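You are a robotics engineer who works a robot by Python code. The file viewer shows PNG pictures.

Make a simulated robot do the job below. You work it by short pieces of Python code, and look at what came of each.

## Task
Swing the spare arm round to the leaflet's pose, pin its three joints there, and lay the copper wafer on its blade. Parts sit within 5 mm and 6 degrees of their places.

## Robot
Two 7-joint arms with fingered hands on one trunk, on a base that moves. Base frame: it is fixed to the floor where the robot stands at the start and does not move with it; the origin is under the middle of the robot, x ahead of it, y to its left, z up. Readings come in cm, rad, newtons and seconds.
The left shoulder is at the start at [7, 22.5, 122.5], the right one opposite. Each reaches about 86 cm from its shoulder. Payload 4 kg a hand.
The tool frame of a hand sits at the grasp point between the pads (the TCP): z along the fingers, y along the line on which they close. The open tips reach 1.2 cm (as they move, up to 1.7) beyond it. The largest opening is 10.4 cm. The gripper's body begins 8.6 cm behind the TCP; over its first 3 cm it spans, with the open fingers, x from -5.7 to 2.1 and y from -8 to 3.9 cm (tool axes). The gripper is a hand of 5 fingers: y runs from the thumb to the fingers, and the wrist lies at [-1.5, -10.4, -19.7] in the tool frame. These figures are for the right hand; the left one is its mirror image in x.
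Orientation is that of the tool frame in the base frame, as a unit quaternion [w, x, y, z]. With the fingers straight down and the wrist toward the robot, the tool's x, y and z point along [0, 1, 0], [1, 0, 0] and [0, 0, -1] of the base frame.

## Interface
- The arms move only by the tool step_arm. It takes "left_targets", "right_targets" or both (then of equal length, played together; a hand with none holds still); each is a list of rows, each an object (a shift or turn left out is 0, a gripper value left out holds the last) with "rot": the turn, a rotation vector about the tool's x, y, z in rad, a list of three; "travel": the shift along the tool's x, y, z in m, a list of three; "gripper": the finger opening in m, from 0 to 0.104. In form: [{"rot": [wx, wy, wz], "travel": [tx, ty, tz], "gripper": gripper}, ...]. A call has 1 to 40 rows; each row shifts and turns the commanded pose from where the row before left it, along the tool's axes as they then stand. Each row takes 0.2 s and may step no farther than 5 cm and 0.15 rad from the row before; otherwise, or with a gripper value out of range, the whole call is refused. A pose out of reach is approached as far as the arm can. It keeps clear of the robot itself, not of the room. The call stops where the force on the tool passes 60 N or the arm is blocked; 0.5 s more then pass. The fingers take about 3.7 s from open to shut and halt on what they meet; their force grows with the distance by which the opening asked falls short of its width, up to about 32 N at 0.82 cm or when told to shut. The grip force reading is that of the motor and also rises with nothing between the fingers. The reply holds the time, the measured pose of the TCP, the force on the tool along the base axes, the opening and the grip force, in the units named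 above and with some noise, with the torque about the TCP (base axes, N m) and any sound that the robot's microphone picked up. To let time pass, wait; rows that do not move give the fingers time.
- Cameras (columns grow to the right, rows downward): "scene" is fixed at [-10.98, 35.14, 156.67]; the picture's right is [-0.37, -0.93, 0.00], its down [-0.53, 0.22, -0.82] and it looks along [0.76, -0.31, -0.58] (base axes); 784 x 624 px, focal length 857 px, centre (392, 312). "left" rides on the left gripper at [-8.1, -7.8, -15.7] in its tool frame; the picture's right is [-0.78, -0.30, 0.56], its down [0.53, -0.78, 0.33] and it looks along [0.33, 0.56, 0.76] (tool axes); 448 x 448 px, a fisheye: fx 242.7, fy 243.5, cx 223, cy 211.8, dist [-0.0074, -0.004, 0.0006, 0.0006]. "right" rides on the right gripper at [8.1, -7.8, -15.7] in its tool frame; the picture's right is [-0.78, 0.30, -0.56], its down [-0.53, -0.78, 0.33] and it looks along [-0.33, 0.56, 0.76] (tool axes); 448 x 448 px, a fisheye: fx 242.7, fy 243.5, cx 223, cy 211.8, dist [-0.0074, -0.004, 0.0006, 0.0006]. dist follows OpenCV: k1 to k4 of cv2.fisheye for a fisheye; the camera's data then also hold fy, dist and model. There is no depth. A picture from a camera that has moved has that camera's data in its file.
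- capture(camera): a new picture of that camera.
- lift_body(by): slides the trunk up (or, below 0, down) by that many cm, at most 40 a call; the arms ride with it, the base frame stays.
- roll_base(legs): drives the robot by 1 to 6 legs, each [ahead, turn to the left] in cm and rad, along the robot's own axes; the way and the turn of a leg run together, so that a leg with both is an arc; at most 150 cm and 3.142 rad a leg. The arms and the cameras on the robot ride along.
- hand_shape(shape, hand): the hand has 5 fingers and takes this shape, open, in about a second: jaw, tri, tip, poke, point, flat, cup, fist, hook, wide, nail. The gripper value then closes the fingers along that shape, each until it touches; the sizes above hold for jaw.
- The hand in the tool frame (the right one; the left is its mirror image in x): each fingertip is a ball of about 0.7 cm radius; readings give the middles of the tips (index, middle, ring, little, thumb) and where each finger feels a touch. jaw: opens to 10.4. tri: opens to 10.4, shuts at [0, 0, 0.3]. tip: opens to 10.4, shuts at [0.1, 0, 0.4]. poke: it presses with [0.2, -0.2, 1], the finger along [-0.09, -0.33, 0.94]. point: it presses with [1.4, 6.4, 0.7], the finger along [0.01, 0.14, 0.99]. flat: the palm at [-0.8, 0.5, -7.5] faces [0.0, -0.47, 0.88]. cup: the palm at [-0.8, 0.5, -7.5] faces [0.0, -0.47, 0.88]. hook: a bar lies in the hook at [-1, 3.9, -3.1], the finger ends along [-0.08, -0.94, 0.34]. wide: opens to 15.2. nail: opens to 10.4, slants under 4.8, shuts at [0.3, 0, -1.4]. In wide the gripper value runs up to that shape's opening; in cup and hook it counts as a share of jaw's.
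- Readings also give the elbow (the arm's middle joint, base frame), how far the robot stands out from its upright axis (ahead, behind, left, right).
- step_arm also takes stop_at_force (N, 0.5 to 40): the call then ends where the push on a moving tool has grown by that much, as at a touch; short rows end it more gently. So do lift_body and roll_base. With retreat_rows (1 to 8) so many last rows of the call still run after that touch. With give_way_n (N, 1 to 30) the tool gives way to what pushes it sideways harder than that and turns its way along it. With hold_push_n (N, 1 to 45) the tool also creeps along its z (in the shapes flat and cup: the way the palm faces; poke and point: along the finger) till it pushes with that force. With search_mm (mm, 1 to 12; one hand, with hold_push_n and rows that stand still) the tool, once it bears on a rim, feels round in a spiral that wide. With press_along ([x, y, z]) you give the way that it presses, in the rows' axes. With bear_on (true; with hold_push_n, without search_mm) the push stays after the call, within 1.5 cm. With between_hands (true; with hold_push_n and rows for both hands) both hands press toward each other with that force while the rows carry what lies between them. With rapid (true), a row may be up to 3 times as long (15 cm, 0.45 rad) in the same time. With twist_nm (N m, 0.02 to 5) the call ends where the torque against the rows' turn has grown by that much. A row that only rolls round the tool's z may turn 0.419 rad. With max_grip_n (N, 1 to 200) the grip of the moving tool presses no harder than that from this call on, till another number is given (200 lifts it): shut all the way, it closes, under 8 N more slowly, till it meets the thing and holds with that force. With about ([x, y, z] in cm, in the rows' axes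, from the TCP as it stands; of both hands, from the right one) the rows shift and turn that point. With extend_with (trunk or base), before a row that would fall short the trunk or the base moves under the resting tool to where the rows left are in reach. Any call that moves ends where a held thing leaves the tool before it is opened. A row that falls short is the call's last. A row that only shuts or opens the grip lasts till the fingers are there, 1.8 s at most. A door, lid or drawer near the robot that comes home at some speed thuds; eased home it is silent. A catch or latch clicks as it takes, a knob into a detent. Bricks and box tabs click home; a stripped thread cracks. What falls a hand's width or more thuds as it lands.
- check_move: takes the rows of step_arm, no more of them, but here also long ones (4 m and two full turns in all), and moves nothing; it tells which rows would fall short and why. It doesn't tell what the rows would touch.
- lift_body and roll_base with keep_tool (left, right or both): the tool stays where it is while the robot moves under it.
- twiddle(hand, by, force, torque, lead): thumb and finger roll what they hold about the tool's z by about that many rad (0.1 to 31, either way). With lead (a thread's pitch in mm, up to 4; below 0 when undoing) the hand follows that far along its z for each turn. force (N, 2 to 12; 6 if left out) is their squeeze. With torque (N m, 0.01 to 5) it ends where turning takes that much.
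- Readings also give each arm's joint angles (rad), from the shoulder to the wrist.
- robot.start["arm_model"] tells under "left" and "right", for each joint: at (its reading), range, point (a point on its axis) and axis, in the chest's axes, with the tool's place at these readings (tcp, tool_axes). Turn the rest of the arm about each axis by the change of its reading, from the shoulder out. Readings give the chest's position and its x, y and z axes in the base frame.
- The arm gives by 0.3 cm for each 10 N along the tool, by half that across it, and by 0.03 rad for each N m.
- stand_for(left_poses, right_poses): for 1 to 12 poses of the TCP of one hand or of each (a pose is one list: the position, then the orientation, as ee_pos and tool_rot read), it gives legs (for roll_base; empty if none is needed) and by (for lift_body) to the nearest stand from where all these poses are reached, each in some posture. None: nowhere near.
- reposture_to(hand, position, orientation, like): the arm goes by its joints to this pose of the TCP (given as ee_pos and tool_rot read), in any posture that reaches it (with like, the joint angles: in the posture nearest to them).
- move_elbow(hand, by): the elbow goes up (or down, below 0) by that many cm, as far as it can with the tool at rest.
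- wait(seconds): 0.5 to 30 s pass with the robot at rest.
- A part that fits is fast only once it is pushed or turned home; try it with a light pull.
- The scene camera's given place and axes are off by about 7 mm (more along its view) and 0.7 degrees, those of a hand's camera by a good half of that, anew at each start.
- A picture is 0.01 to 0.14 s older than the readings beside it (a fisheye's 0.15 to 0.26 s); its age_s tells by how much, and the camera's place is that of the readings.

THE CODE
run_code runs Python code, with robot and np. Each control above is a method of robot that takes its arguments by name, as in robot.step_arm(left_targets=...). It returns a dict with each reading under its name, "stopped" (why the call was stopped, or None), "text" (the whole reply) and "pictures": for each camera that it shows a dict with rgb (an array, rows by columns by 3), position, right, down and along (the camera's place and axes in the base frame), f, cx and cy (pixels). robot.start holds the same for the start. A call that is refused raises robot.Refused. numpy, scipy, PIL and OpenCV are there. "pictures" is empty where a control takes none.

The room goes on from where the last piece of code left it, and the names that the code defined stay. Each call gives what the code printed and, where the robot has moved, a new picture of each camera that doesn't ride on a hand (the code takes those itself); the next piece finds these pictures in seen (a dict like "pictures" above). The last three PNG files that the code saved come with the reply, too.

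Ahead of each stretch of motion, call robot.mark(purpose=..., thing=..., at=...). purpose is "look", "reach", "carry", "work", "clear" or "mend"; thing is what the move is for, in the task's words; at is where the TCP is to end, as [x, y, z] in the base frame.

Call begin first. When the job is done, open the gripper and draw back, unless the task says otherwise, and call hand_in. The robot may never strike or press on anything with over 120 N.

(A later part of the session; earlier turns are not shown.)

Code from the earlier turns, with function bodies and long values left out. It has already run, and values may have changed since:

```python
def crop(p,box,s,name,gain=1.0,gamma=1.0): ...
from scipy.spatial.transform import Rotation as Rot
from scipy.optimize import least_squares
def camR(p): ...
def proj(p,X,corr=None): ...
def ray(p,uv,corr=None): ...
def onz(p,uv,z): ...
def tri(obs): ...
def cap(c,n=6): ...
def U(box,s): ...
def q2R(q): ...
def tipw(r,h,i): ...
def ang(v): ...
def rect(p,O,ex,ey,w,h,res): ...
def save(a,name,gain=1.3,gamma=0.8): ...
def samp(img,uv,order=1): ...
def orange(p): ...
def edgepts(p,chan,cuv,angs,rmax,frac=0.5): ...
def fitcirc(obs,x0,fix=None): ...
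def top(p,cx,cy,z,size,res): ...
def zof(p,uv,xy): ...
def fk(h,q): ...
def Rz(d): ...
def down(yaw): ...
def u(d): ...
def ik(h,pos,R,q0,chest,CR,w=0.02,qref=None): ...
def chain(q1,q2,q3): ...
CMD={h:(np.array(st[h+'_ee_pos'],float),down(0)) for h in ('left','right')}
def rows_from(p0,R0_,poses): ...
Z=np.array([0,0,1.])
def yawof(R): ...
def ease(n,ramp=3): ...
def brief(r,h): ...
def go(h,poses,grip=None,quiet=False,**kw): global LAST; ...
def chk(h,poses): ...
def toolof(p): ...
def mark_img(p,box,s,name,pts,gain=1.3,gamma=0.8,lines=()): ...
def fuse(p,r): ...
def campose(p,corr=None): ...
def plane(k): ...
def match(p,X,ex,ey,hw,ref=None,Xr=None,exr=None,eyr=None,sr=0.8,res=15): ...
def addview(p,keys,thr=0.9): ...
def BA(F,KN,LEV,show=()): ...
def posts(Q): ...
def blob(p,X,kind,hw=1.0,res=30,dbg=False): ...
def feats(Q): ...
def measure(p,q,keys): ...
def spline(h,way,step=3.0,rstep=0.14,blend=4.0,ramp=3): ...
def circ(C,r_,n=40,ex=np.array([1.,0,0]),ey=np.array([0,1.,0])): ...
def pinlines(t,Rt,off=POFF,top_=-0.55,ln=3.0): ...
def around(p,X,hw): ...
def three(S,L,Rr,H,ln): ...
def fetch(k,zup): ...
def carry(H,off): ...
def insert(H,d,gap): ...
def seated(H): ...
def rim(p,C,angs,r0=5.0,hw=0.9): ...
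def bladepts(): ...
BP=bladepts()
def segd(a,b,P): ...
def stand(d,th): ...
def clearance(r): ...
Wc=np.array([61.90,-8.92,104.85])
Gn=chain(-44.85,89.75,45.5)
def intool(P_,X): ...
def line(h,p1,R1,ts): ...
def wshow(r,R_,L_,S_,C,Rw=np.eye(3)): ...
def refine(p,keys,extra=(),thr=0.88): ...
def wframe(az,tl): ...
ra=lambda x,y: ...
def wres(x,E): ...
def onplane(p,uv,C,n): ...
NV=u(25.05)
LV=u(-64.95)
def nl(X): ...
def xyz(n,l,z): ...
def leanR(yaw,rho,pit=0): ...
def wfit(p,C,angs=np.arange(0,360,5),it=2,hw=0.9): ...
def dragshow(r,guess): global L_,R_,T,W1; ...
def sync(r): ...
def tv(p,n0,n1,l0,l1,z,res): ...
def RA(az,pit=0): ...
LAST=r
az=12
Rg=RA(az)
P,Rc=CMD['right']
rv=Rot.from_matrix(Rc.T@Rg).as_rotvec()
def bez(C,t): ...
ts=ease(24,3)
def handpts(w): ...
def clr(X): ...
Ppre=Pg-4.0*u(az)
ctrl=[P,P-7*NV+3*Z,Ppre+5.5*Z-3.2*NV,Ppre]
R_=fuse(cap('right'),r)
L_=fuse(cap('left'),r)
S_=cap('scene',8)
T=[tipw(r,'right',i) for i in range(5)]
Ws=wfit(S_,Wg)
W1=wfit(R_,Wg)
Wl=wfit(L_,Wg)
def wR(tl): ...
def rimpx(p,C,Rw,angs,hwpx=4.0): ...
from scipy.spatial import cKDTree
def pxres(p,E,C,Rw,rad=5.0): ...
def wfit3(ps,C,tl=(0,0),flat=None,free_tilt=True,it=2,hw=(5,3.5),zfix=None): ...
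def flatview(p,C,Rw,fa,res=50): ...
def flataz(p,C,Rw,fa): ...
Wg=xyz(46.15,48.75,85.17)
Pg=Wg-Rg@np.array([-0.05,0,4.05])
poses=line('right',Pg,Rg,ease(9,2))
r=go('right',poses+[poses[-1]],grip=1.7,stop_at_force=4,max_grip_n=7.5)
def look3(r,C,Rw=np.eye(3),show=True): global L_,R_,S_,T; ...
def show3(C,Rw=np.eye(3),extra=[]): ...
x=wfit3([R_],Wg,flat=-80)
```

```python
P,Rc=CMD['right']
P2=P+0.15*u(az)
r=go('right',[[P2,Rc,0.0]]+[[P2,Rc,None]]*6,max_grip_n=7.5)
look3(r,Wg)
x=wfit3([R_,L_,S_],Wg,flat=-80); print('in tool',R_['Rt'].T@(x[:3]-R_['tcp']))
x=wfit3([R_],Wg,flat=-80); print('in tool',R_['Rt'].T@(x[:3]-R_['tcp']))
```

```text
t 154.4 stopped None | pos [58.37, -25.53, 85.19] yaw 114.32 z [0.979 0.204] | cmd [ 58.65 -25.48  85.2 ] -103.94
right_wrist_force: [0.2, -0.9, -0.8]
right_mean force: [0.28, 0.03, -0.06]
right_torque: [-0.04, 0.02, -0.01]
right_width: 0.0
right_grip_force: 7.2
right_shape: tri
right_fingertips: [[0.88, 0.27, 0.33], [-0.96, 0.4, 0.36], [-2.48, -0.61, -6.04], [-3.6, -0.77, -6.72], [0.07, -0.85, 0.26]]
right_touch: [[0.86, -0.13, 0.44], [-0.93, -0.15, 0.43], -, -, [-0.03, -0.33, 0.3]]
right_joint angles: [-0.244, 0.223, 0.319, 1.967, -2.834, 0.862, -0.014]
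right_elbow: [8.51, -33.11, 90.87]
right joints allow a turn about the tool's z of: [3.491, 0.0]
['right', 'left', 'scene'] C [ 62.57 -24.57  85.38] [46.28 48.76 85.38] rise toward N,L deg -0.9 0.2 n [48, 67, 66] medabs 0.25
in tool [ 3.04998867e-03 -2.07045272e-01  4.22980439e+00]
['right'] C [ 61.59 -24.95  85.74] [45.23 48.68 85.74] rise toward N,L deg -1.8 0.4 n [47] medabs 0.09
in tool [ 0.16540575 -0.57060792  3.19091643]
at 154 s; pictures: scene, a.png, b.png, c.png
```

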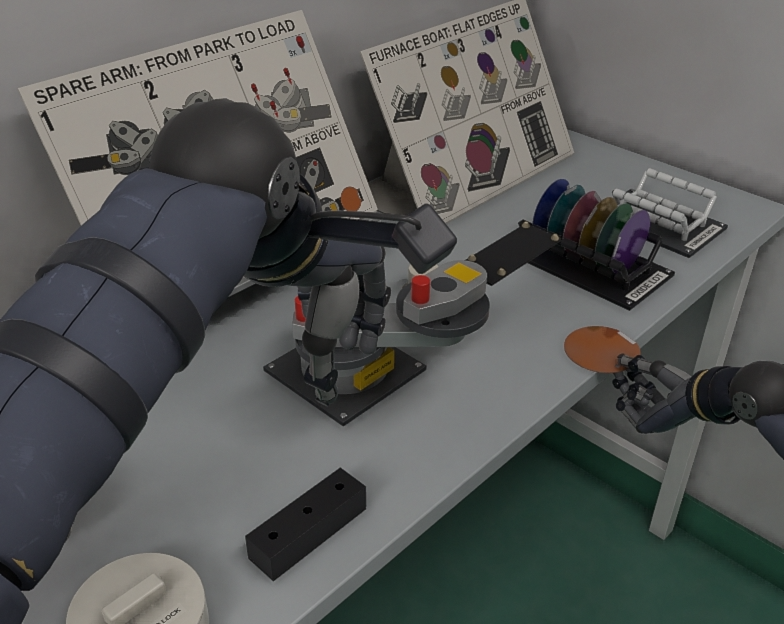

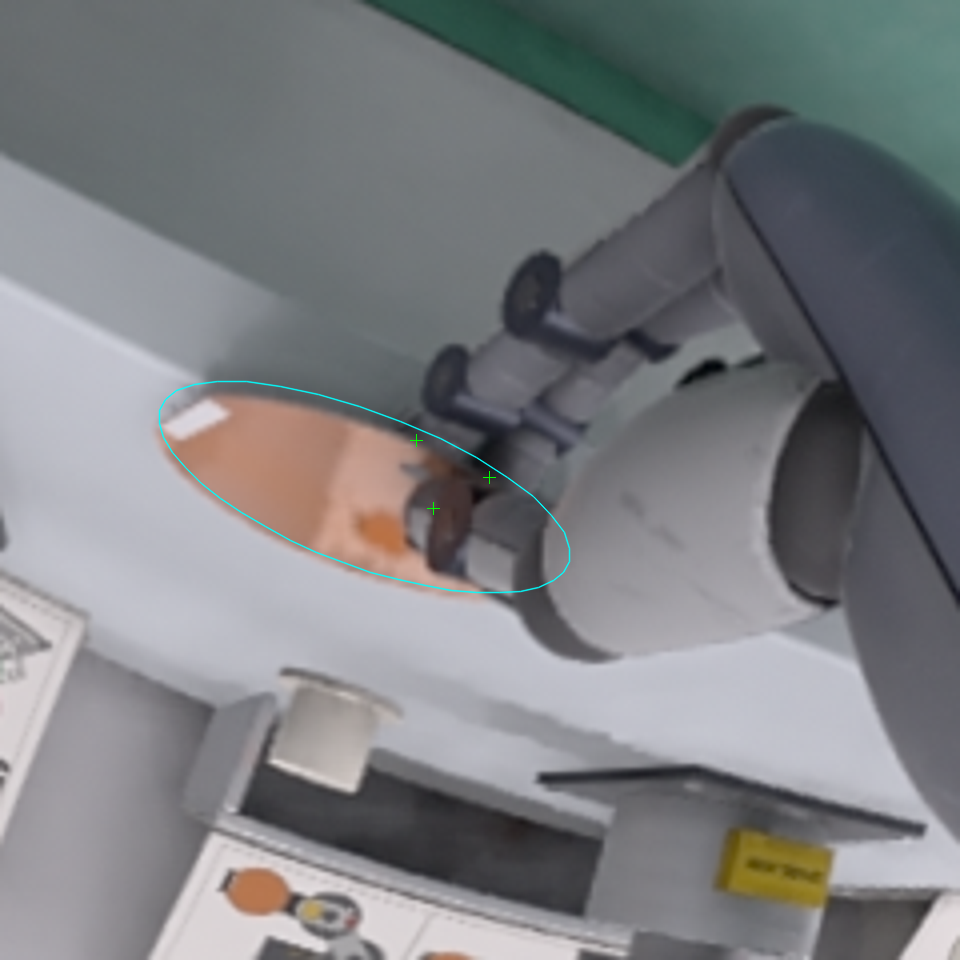

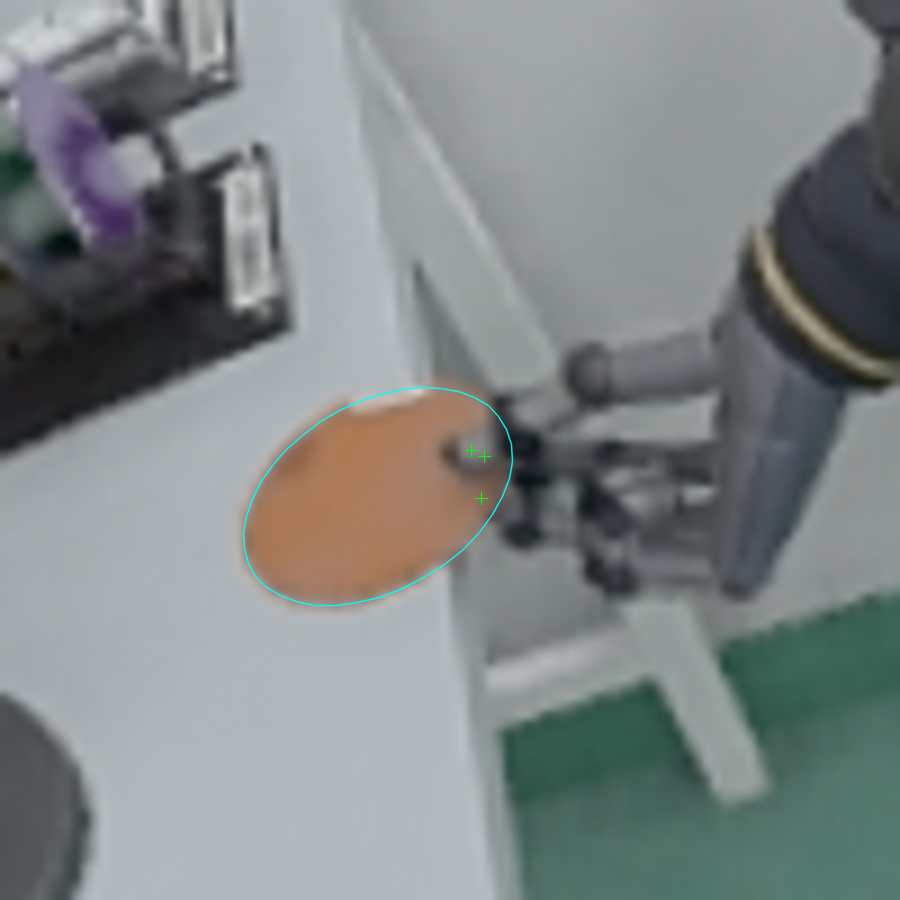

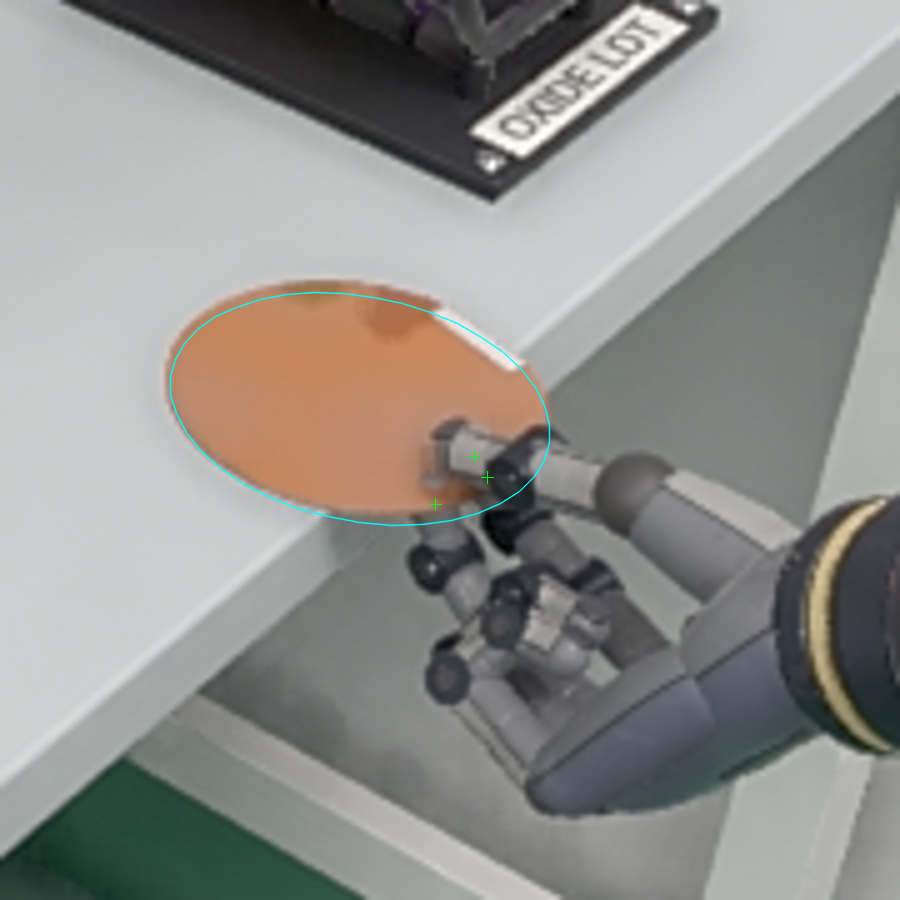

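```python
P,Rc=CMD['right']
Pb=np.r_[Wc[:2],104.6]-RA(27.7)@np.array([0,0,4.2])
robot.mark(purpose='carry',thing='copper wafer',at=[float(v) for v in Pb])
r=go('right',[[P+d*Z,Rc,None] for d in (0.15,0.45,0.9,1.45,2.0,2.35,2.5,2.5)])
t_=np.array(r['right_ee_pos']); Cg=t_+q2R(r['right_tool_rot'])@np.array([0,-0.2,4.2])
look3(r,Cg)
x=wfit3([R_,L_,S_],Cg,flat=-80,hw=(7,4,3.5),it=3); print('in tool',R_['Rt'].T@(x[:3]-R_['tcp']))
```

```text
t 156.2 stopped None | pos [58.73, -25.39, 87.71] yaw 114.32 z [0.979 0.204] | cmd [ 58.65 -25.48  87.7 ] -103.94
right_wrist_force: [-0.6, -0.5, -0.1]
right_torque: [0.0, 0.01, -0.03]
right_width: 0.0
right_grip_force: 7.0
right_shape: tri
right_fingertips: [[0.88, 0.27, 0.33], [-0.96, 0.4, 0.36], [-2.5, -0.37, -6.56], [-3.69, -0.48, -7.06], [0.07, -0.85, 0.26]]
right_touch: [[0.89, -0.24, 0.42], [-1.0, -0.12, 0.42], -, -, [0.0, -0.28, 0.37]]
right_joint angles: [-0.227, 0.239, 0.332, 2.025, -2.831, 0.942, 0.003]
right_elbow: [9.37, -33.78, 90.97]
right joints allow a turn about the tool's z of: [3.316, 0.0]
['right', 'left', 'scene'] C [ 62.86 -24.55  87.91] [46.55 48.85 87.91] rise toward N,L deg -1.1 1.7 n [47, 68, 66] medabs 0.16
in tool [ 0.05135596 -0.27831854  4.18215931]
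at 156 s; pictures: scene, a.png, b.png, c.png
```

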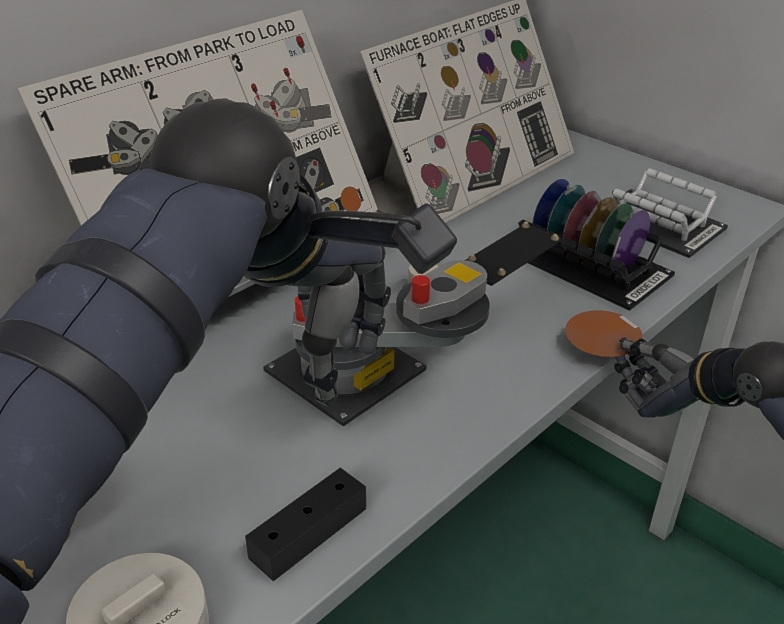

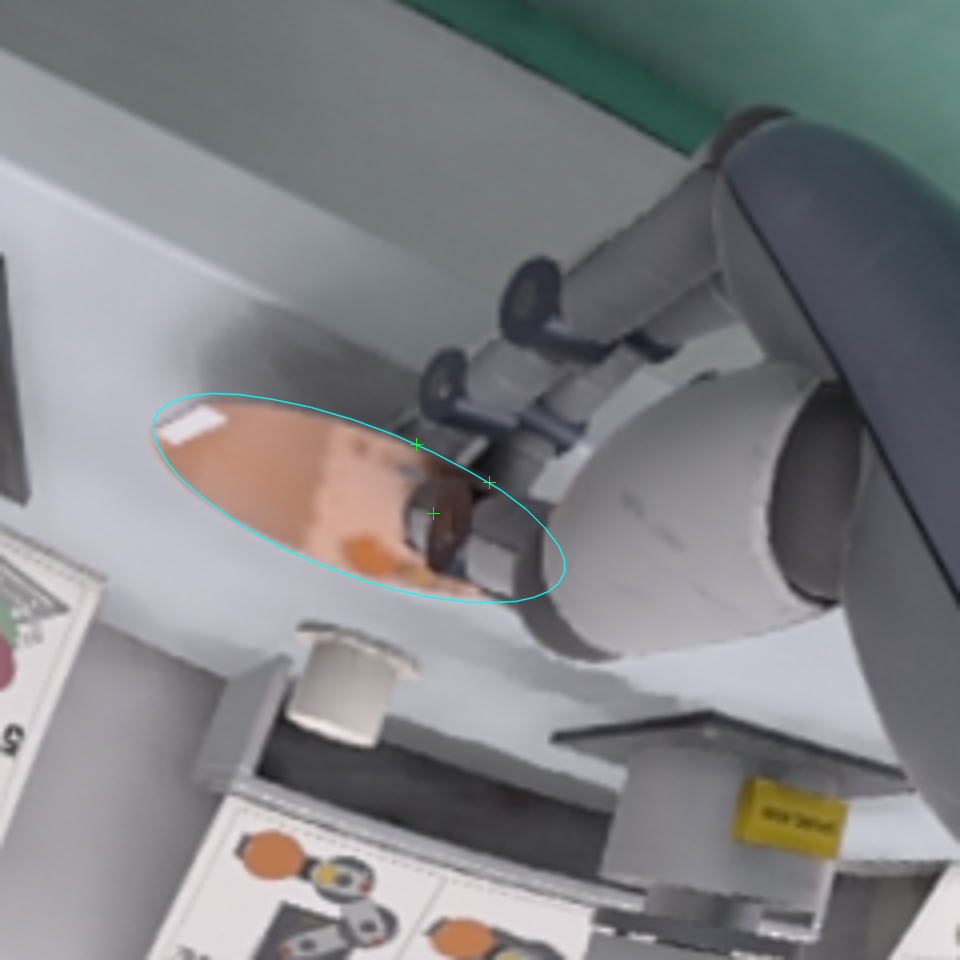

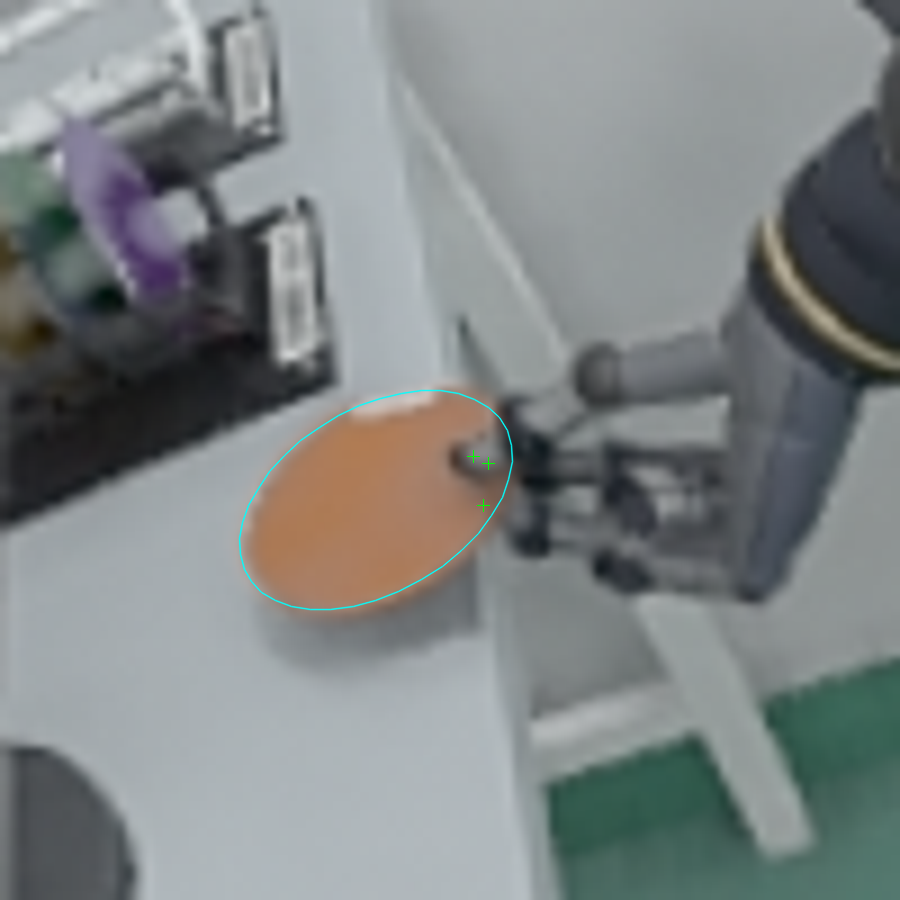

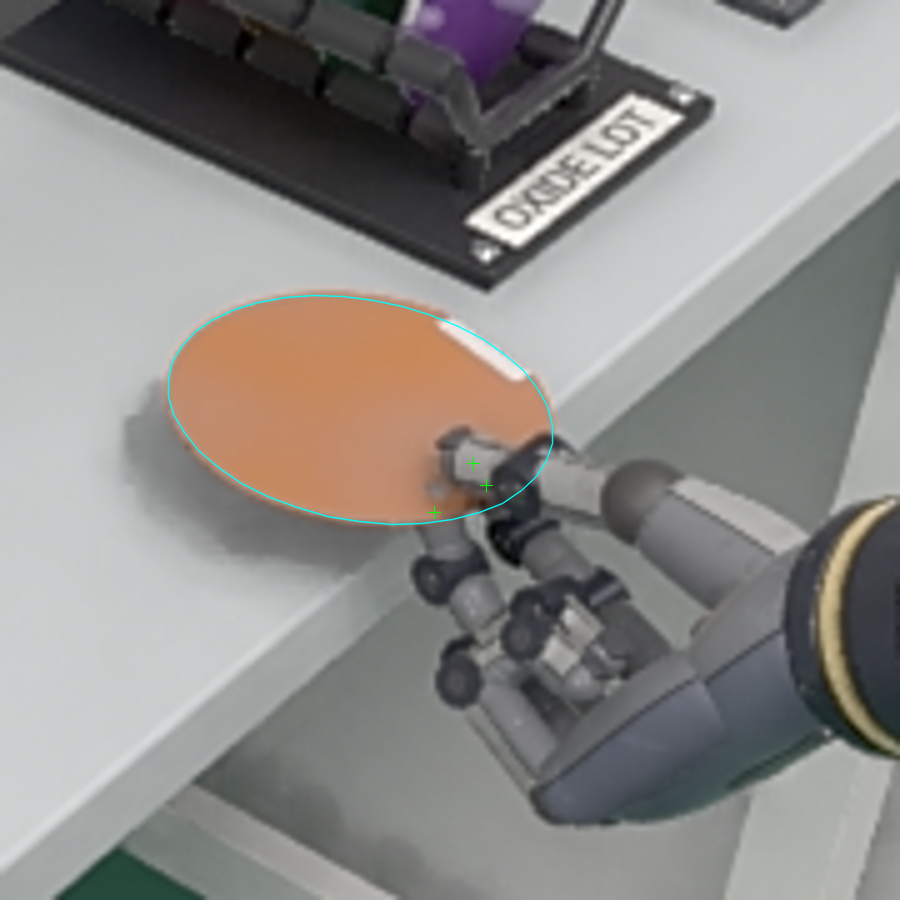

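```python
from scipy.interpolate import CubicSpline
Ct=R_['Rt'].T@(x[:3]-R_['tcp']); Rw=wR(x[3:])
xs=wfit3([S_],x[:3],x[3:],flat=-80,free_tilt=False,zfix=x[2]); fa=flataz(S_,xs[:3],Rw,-80); fr=flataz(R_,x[:3],Rw,-80)
Wrot_t=R_['Rt'].T@Rw@Rz((fa+fr)/2)     # wafer frame (x to flat) in tool
Rb=Rz(-64.5)@Wrot_t.T; print(Rb.round(3),ang(Rb[:,2]),Wc)
P,Rc=CMD['right']; C0=P+Rc@Ct
K=np.array([C0,xyz(47.3,48.9,93),xyz(49.8,48.4,103),xyz(50.9,45.3,108.3),xyz(51.6,39,108.9),np.r_[Wc[:2],106.9]])
sK=np.r_[0,np.cumsum(np.linalg.norm(np.diff(K,axis=0),axis=1))]; cs=CubicSpline(sK/sK[-1],K,bc_type='natural')
rv=Rot.from_matrix(Rc.T@Rb).as_rotvec(); ts=ease(26,5); poses=[]
for i,t in enumerate(ts):
    R=Rc@Rot.from_rotvec(rv*min(1,t/0.9)).as_matrix(); C=cs(t); poses.append([C-R@Ct,R,None])
    dw=np.hypot(np.maximum(np.linalg.norm((BP-C)[:,:2],axis=1)-5,0),BP[:,2]-C[2]).min()
    H=poses[-1][0]+handpts(0)@R.T; dh=min(segd(h_,h_+1e-3,BP) for h_ in H)-.85
    if i%2: print(i,nl(C),round(dw,1),round(dh,1),clr(H)[0])
print(sK[-1],nl(BP).min(0),nl(BP).max(0)); chk('right',poses)
```

```text
['scene'] C [ 62.89 -24.55  87.91] [46.58 48.87 87.91] rise toward N,L deg -1.1 1.7 n [66] medabs 0.04
scene flat -80.4 width 38.0
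right flat -80.5 width 40.5
[[ 0.465 -0.007  0.885]
 [-0.884  0.039  0.465]
 [-0.038 -0.999  0.012]] 27.735334497491397 [ 61.9   -8.92 104.85]
1 [46.52 48.9  88.72] 16.9 18.3 2.0
3 [46.85 48.89 90.68] 15.0 16.6 3.4
5 [47.43 48.91 93.62] 12.2 14.0 5.0
7 [48.17 48.99 96.61] 9.4 11.5 7.5
9 [48.96 48.92 99.59] 6.8 9.2 10.2
11 [ 49.72  48.49 102.63] 4.4 7.3 13.0
13 [ 50.35  47.47 105.66] 2.8 6.1 15.9
15 [ 50.85  45.62 108.07] 3.2 5.0 18.2
17 [ 51.21  42.81 109.16] 4.2 3.6 19.3
19 [ 51.53  39.58 109.03] 4.1 2.8 19.1
21 [ 51.91  36.69 108.09] 3.1 1.8 18.2
23 [ 52.19  34.94 107.24] 2.3 1.0 17.3
25 [ 52.3   34.29 106.9 ] 1.9 0.7 17.0
33.190948505282655 [ 49.68  21.77 104.96] [ 54.82  39.81 104.96]
26 every row is in reach
at 156 s; pictures: scene
```

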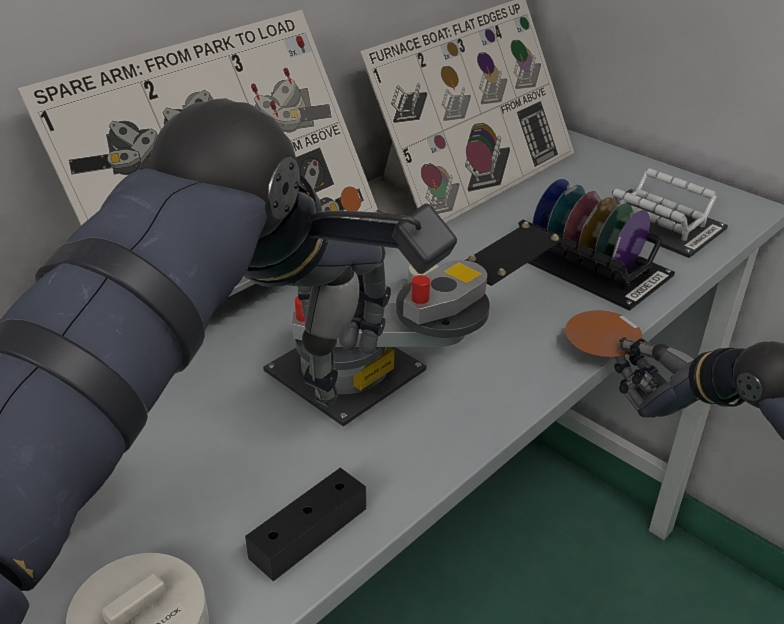

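```python
Sref=cap('scene',10); Lref=fuse(cap('left',10),LAST)
r=go('right',poses+[poses[-1]]*2)
t_=np.array(r['right_ee_pos']); Cg=t_+q2R(r['right_tool_rot'])@Ct
look3(r,Cg,show=False)
PS=np.array(posts(Gn)); print(nl(PS))
x=wfit3([R_,L_,S_],Cg,flat=-64.5,hw=(6,4,3.5),it=3); print('in tool',R_['Rt'].T@(x[:3]-R_['tcp']),'pred',nl(Cg))
show3(x[:3],wR(x[3:]),PS)
```

```text
t 161.9 stopped None | pos [58.33, -10.81, 106.61] yaw 95.59 z [0.888 0.46 ] | cmd [ 58.17 -10.81 106.58] 100.64
right_wrist_force: [-0.2, -0.1, -0.6]
right_mean force: [0.37, 0.21, 0.01]
right_torque: [0.06, -0.03, 0.01]
right_width: 0.0
right_grip_force: 7.2
right_shape: tri
right_fingertips: [[0.85, 0.2, 0.43], [-0.89, 0.26, 0.4], [-2.5, -0.37, -6.56], [-3.69, -0.48, -7.06], [0.1, -0.87, 0.31]]
right_touch: [[0.96, -0.29, 0.39], [-0.91, -0.24, 0.37], -, -, [0.03, -0.36, 0.36]]
right_joint angles: [0.234, 0.454, 0.031, 2.293, -2.693, 1.522, 0.253]
right_elbow: [24.99, -33.79, 94.18]
right joints allow a turn about the tool's z of: [2.094, -0.349]
[[ 50.18  29.19 105.02]
 [ 54.33  29.16 105.02]
 [ 50.26  39.42 105.02]
 [ 54.41  39.39 105.02]]
['right', 'left', 'scene'] C [ 61.94  -8.85 106.98] [ 52.37  34.25 106.98] rise toward N,L deg 0.6 -0.1 n [39, 57, 65] medabs 0.2
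in tool [-0.05857104 -0.35328424  4.11261542] pred [ 52.44  34.38 106.95]
at 162 s; pictures: scene, a.png, b.png, c.png
```

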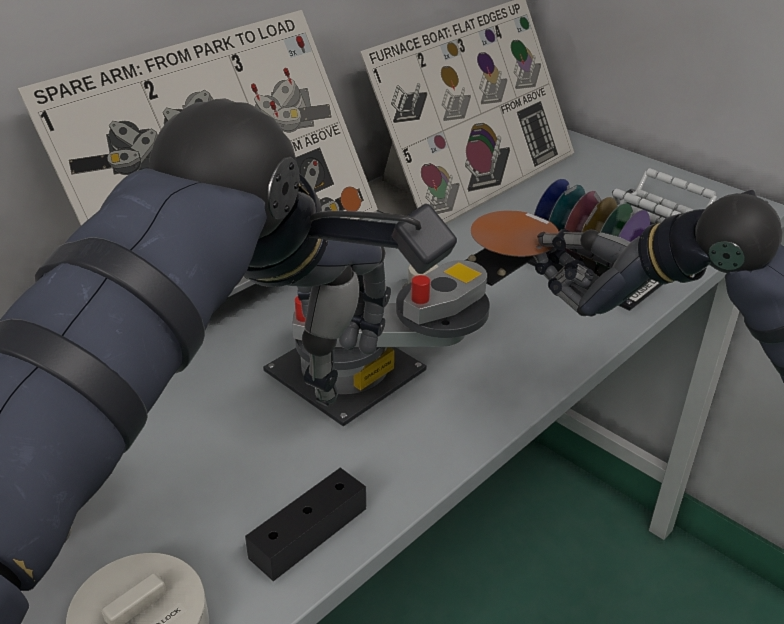

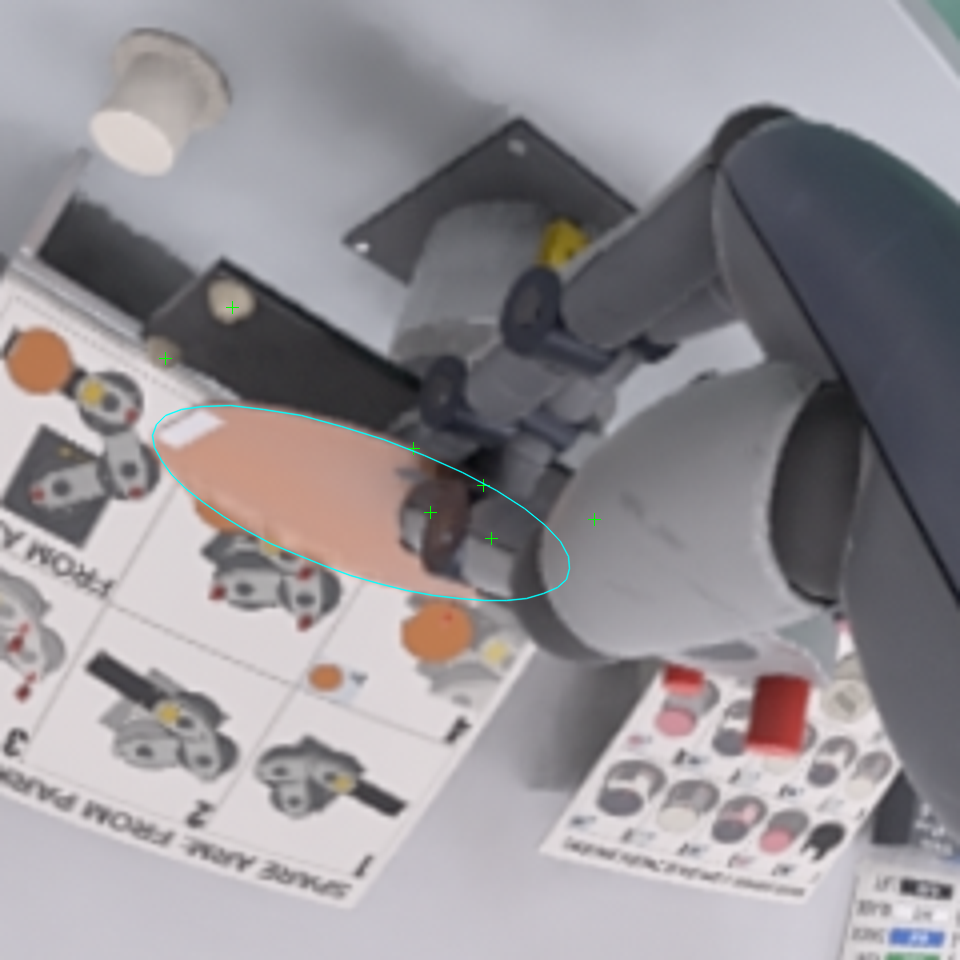

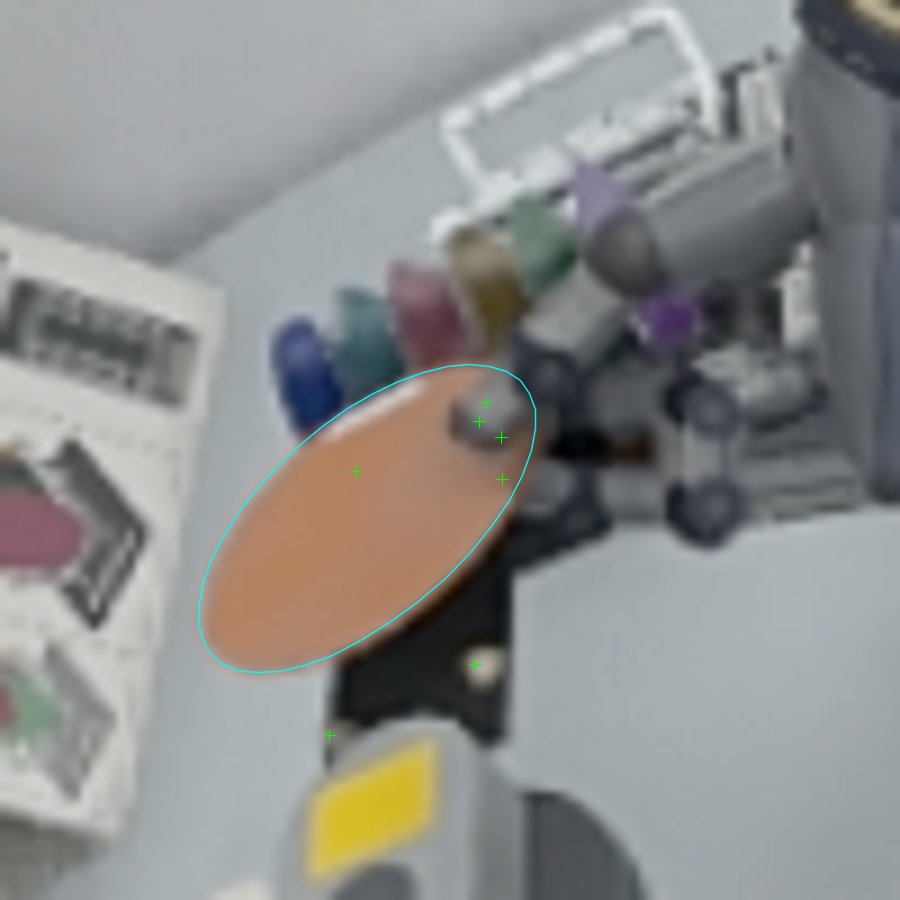

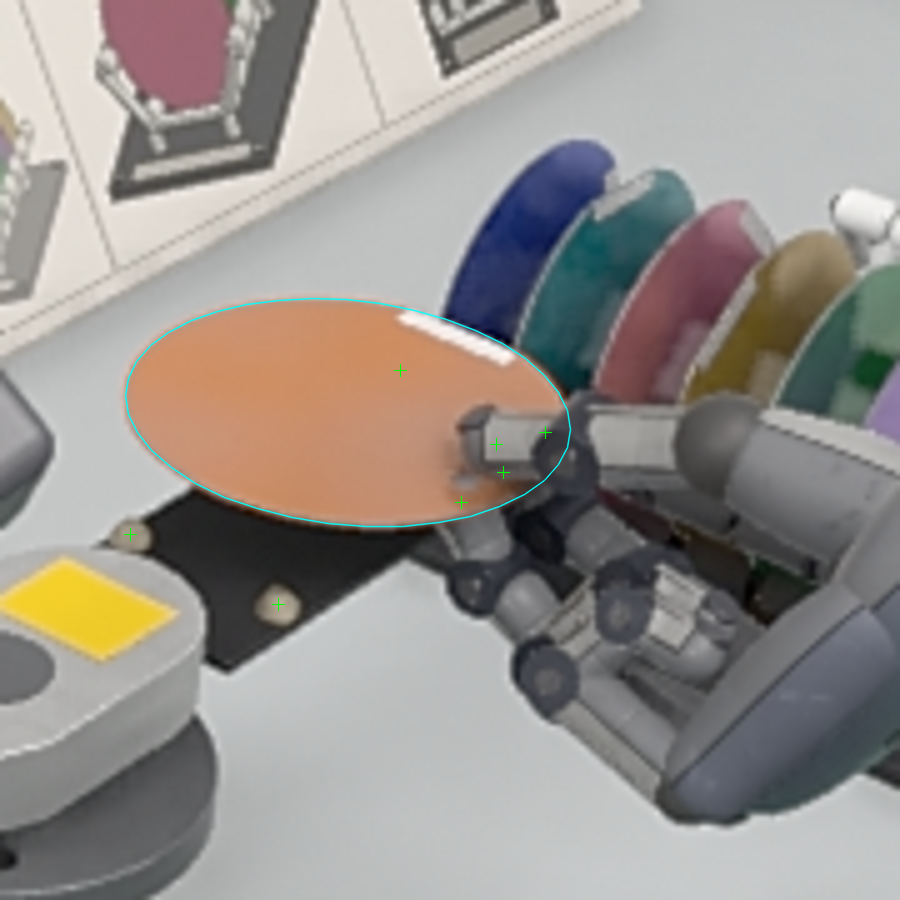

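```python
def postuv(p,X,rad=0.62):
    c=proj(p,X)[0]; rp=np.linalg.norm(proj(p,X+rad*np.array(p['right']))[0]-c)
    g=p['rgb'][...,0]-0.0*p['rgb'][...,2]
    for k in range(4):
        a=np.arange(-rp,rp+.01,.2); gx,gy=np.meshgrid(a,a); m=gx**2+gy**2<rp**2
        uv=c+np.stack([gx[m],gy[m]],1); v=samp(g,uv,3); th=np.percentile(v,10)+0.4*(np.percentile(v,90)-np.percentile(v,10)); c=uv[v>th].mean(0)
    return c
def regposts(p,idx):
    uv=np.array([postuv(p,PS[i]) for i in idx]); X=PS[list(idx)]
    print(p['name'],'post residual px',(uv-proj(p,X)).round(2).tolist())
    refine(p,[],extra=[('p%d'%i,PS[i],v) for i,v in zip(idx,uv)])
regposts(R_,[2]); regposts(L_,[0]); regposts(S_,[0]); regposts(Sref,[0,2,3]); regposts(Lref,[0,2,3])
for ps in ([R_,L_,S_],[R_,S_],[R_,L_]): x=wfit3(ps,Cg,flat=-64.5,hw=(6,4,3.5),it=3)
x=wfit3([R_,L_,S_],Cg,flat=-64.5,hw=(6,4,3.5),it=3)
for p in (S_,L_,R_):
    xs=wfit3([p],x[:3],x[3:],flat=-64.5,zfix=x[2]); flataz(p,xs[:3],wR(xs[3:]),-64.5)
print('nest',nl(PS.mean(0)),'blade az',ang(PS[2]+PS[3]-PS[0]-PS[1]))
```

```text
right post residual px [[-0.36, -1.67]]
right ['p2'] [ 0.023  0.112  0.004 -0.001  0.    -0.   ] 0.15
left post residual px [[1.34, 0.26]]
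left ['p0'] [-0.117 -0.021 -0.011  0.    -0.002 -0.001] 0.39
scene post residual px [[0.38, 0.62]]
scene ['p0'] [-0.009 -0.014  0.001  0.001 -0.    -0.   ] 0.04
scene post residual px [[0.48, 0.13], [0.11, 0.03], [0.33, -1.32]]
scene ['p0', 'p2', 'p3'] [-0.015 -0.02   0.009 -0.    -0.     0.   ] 1.15
left post residual px [[0.85, -0.04], [0.42, -0.21], [0.85, 0.17]]
left ['p0', 'p2', 'p3'] [-0.069  0.005 -0.002 -0.    -0.001 -0.   ] 0.55
['right', 'left', 'scene'] C [ 61.94  -8.8  107.09] [ 52.39  34.19 107.09] rise toward N,L deg 0.6 -0.2 n [39, 58, 65] medabs 0.1
['right', 'scene'] C [ 61.95  -8.79 107.09] [ 52.4   34.19 107.09] rise toward N,L deg 0.6 -0.2 n [38, 65] medabs 0.11
['right', 'left'] C [ 61.91  -8.81 107.1 ] [ 52.36  34.2  107.1 ] rise toward N,L deg 0.8 -0.2 n [39, 58] medabs 0.07
['right', 'left', 'scene'] C [ 61.94  -8.8  107.09] [ 52.39  34.19 107.09] rise toward N,L deg 0.6 -0.2 n [39, 58, 65] medabs 0.1
['scene'] C [ 61.95  -8.8  107.09] [ 52.4   34.2  107.09] rise toward N,L deg 0.2 0.1 n [64] medabs 0.07
scene flat -63.5 width 38.25
['left'] C [ 61.91  -8.81 107.09] [ 52.36  34.19 107.09] rise toward N,L deg 0.8 -0.4 n [58] medabs 0.05
left flat -63.2 width 34.5
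['right'] C [ 61.96  -8.8  107.09] [ 52.41  34.2  107.09] rise toward N,L deg 0.8 -0.1 n [39] medabs 0.1
right flat -64.2 width 38.75
nest [ 52.3   34.29 105.02] blade az -64.50000000000001
at 162 s; pictures: none, as the robot has not moved
```

```python
P,Rc=CMD['right']; C0=P+Rc@Ct
R1=Rz(-0.6)@Rc; C1=C0-0.09*NV+0.10*LV-1.35*Z
poses=line('right',C1-R1@Ct,R1,ease(6,2))
r=go('right',poses+[poses[-1]]*2,stop_at_force=2.5)
def wmeas(r):
    global x
    Cg=np.array(r['right_ee_pos'])+q2R(r['right_tool_rot'])@Ct
    look3(r,Cg,show=False); S_['n']=Sref['n']
    regposts(R_,[2]); regposts(L_,[0])
    x=wfit3([R_,L_,S_],Cg,flat=-64.5,hw=(5,3.5,3),it=3); print('pred',nl(Cg))
    show3(x[:3],wR(x[3:]),PS)
wmeas(r)
```

```text
t 163.7 stopped None | pos [58.07, -10.92, 105.21] yaw 94.2 z [0.892 0.452] | cmd [ 58.11 -10.9  105.23] 100.04
right_wrist_force: [-0.4, 0.3, -0.8]
right_mean force: [-0.05, 0.13, -0.15]
right_torque: [-0.03, 0.02, -0.02]
right_width: 0.0
right_grip_force: 7.5
right_shape: tri
right_fingertips: [[0.85, 0.2, 0.43], [-0.89, 0.26, 0.4], [-2.5, -0.37, -6.56], [-3.69, -0.48, -7.06], [0.03, -0.92, 0.29]]
right_touch: [[0.79, -0.29, 0.44], [-1.0, -0.25, 0.35], -, -, [0.01, -0.31, 0.28]]
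right_joint angles: [0.192, 0.447, 0.028, 2.292, -2.719, 1.482, 0.253]
right_elbow: [23.3, -33.67, 93.74]
right joints allow a turn about the tool's z of: [2.094, -0.175]
right post residual px [[-0.11, -1.4]]
right ['p2'] [ 0.007  0.092 -0.004 -0.001  0.    -0.   ] 0.11
left post residual px [[1.46, 0.23]]
left ['p0'] [-0.128 -0.019 -0.01   0.    -0.002 -0.001] 0.41
['right', 'left', 'scene'] C [ 61.67  -8.88 105.76] [ 52.11  34.15 105.76] rise toward N,L deg 0.8 0.2 n [39, 60, 66] medabs 0.28
pred [ 52.16  34.41 105.56]
at 164 s; pictures: scene, a.png, b.png, c.png
```

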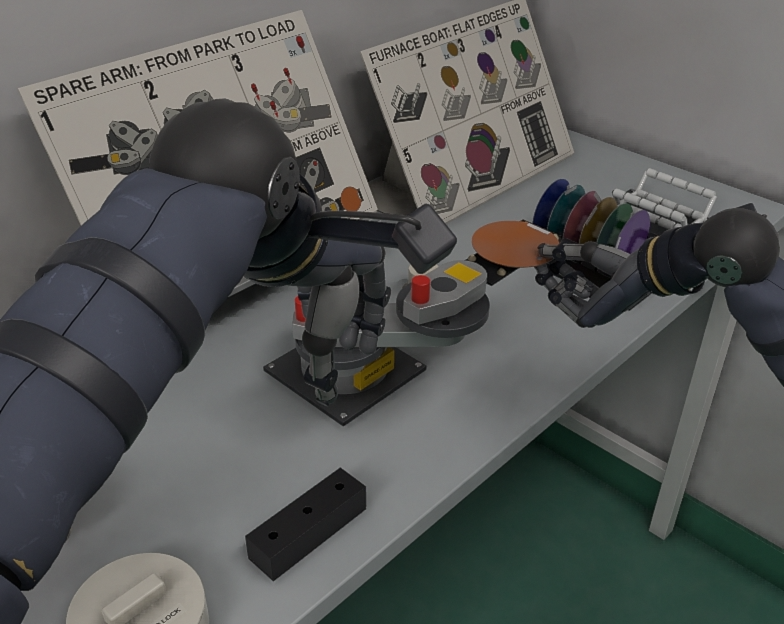

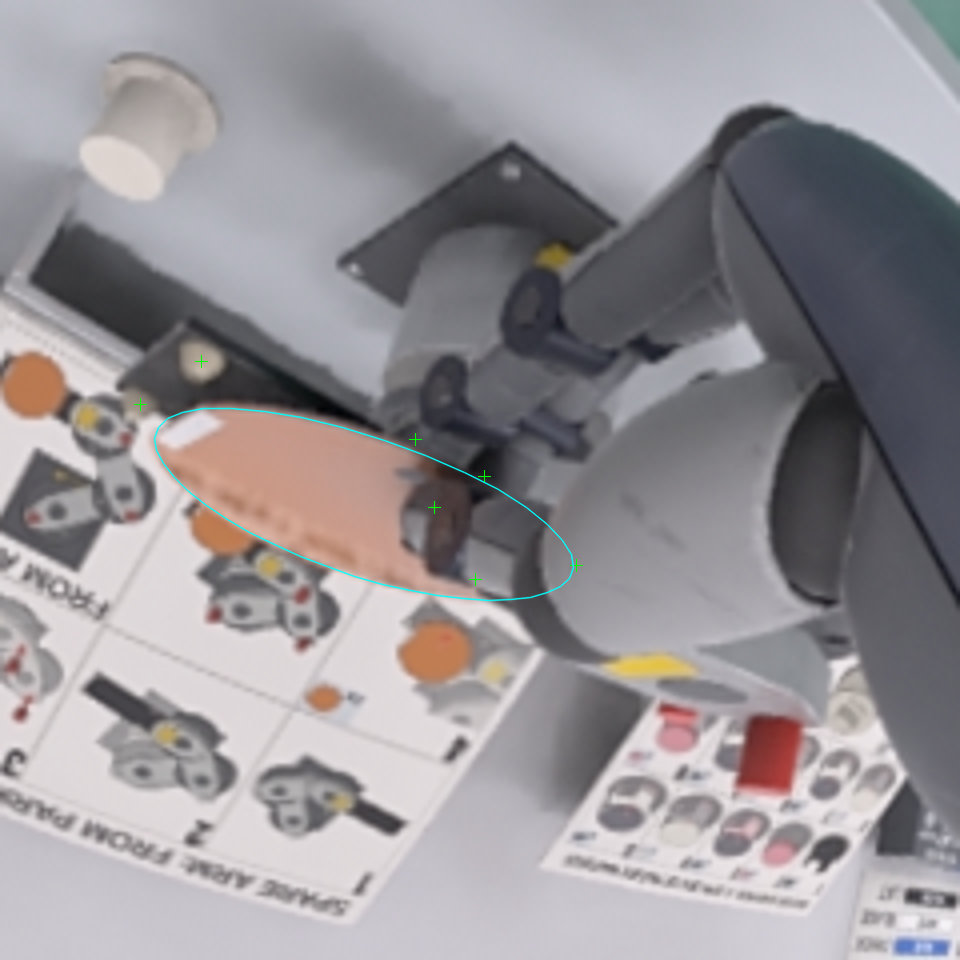

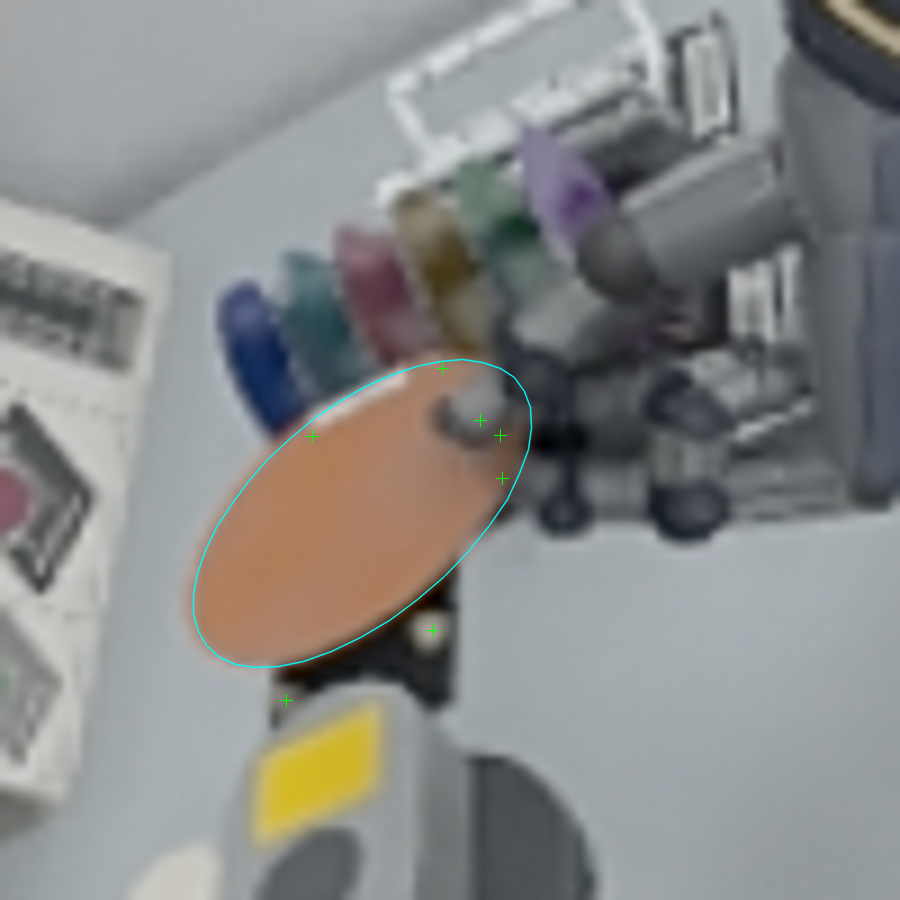

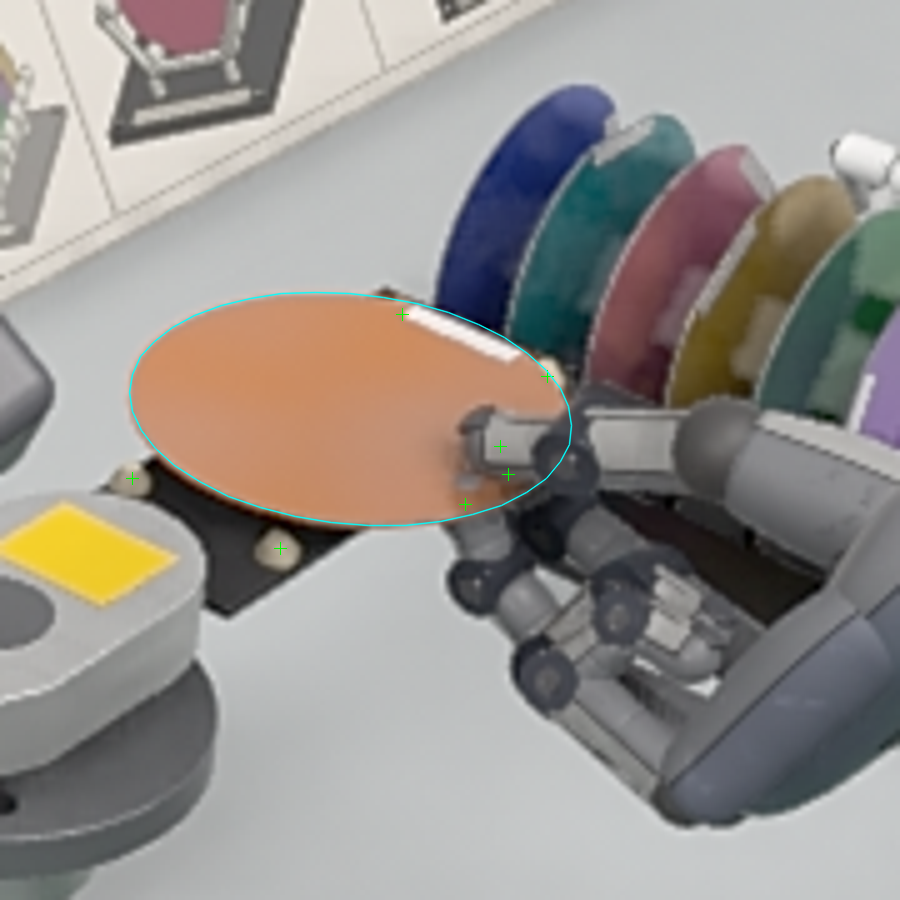

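```python
P,Rc=CMD['right']
poses=[[P+min(1,d/0.35)*(0.14*NV+0.06*LV)-d*Z,Rc,None] for d in (0.1,0.22,0.35,0.48,0.6,0.7,0.78,0.85,0.85,0.85)]
r=go('right',poses,stop_at_force=1.5)
Lp=L_['n'].copy()
Cg=np.array(r['right_ee_pos'])+q2R(r['right_tool_rot'])@Ct
look3(r,Cg,show=False); S_['n']=Sref['n']; L_['n']=Lref['n']
x=wfit3([R_,L_,S_],Cg,flat=-64.5,hw=(5,3.5,3),it=3); print('pred',nl(Cg))
xs=wfit3([S_],x[:3],x[3:],flat=-64.5,zfix=104.85)
crop(R_,(110,190,290,340),6,'a.png',1.4,.7); crop(L_,around(L_,Wc,36),13,'b.png',1.3,.7); crop(S_,around(S_,Wc,65),8,'c.png',1.5,.7);
```

```text
t 165.9 stopped None | pos [58.38, -10.81, 104.5] yaw 94.55 z [0.893 0.45 ] | cmd [ 58.27 -10.89 104.38] 100.04
right_wrist_force: [0.0, -0.5, -0.3]
right_mean force: [-0.09, 0.14, -0.17]
right_torque: [0.0, 0.03, -0.01]
right_width: 0.0
right_grip_force: 7.9
right_shape: tri
right_fingertips: [[0.85, 0.2, 0.43], [-0.89, 0.26, 0.4], [-2.5, -0.37, -6.56], [-3.69, -0.48, -7.06], [0.03, -0.92, 0.29]]
right_touch: [[0.93, -0.32, 0.37], [-0.88, -0.2, 0.35], -, -, [-0.07, -0.39, 0.32]]
right_joint angles: [0.175, 0.442, 0.023, 2.279, -2.73, 1.454, 0.248]
right_elbow: [22.92, -34.32, 93.26]
right joints allow a turn about the tool's z of: [2.269, -0.175]
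['right', 'left', 'scene'] C [ 61.89  -8.83 104.92] [ 52.33  34.21 104.92] rise toward N,L deg 0.9 -0.0 n [38, 61, 66] medabs 0.12
pred [ 52.49  34.45 104.85]
['scene'] C [ 61.99  -8.87 104.85] [ 52.4   34.28 104.85] rise toward N,L deg 0.6 0.2 n [66] medabs 0.09
at 166 s; pictures: scene, a.png, b.png, c.png
```

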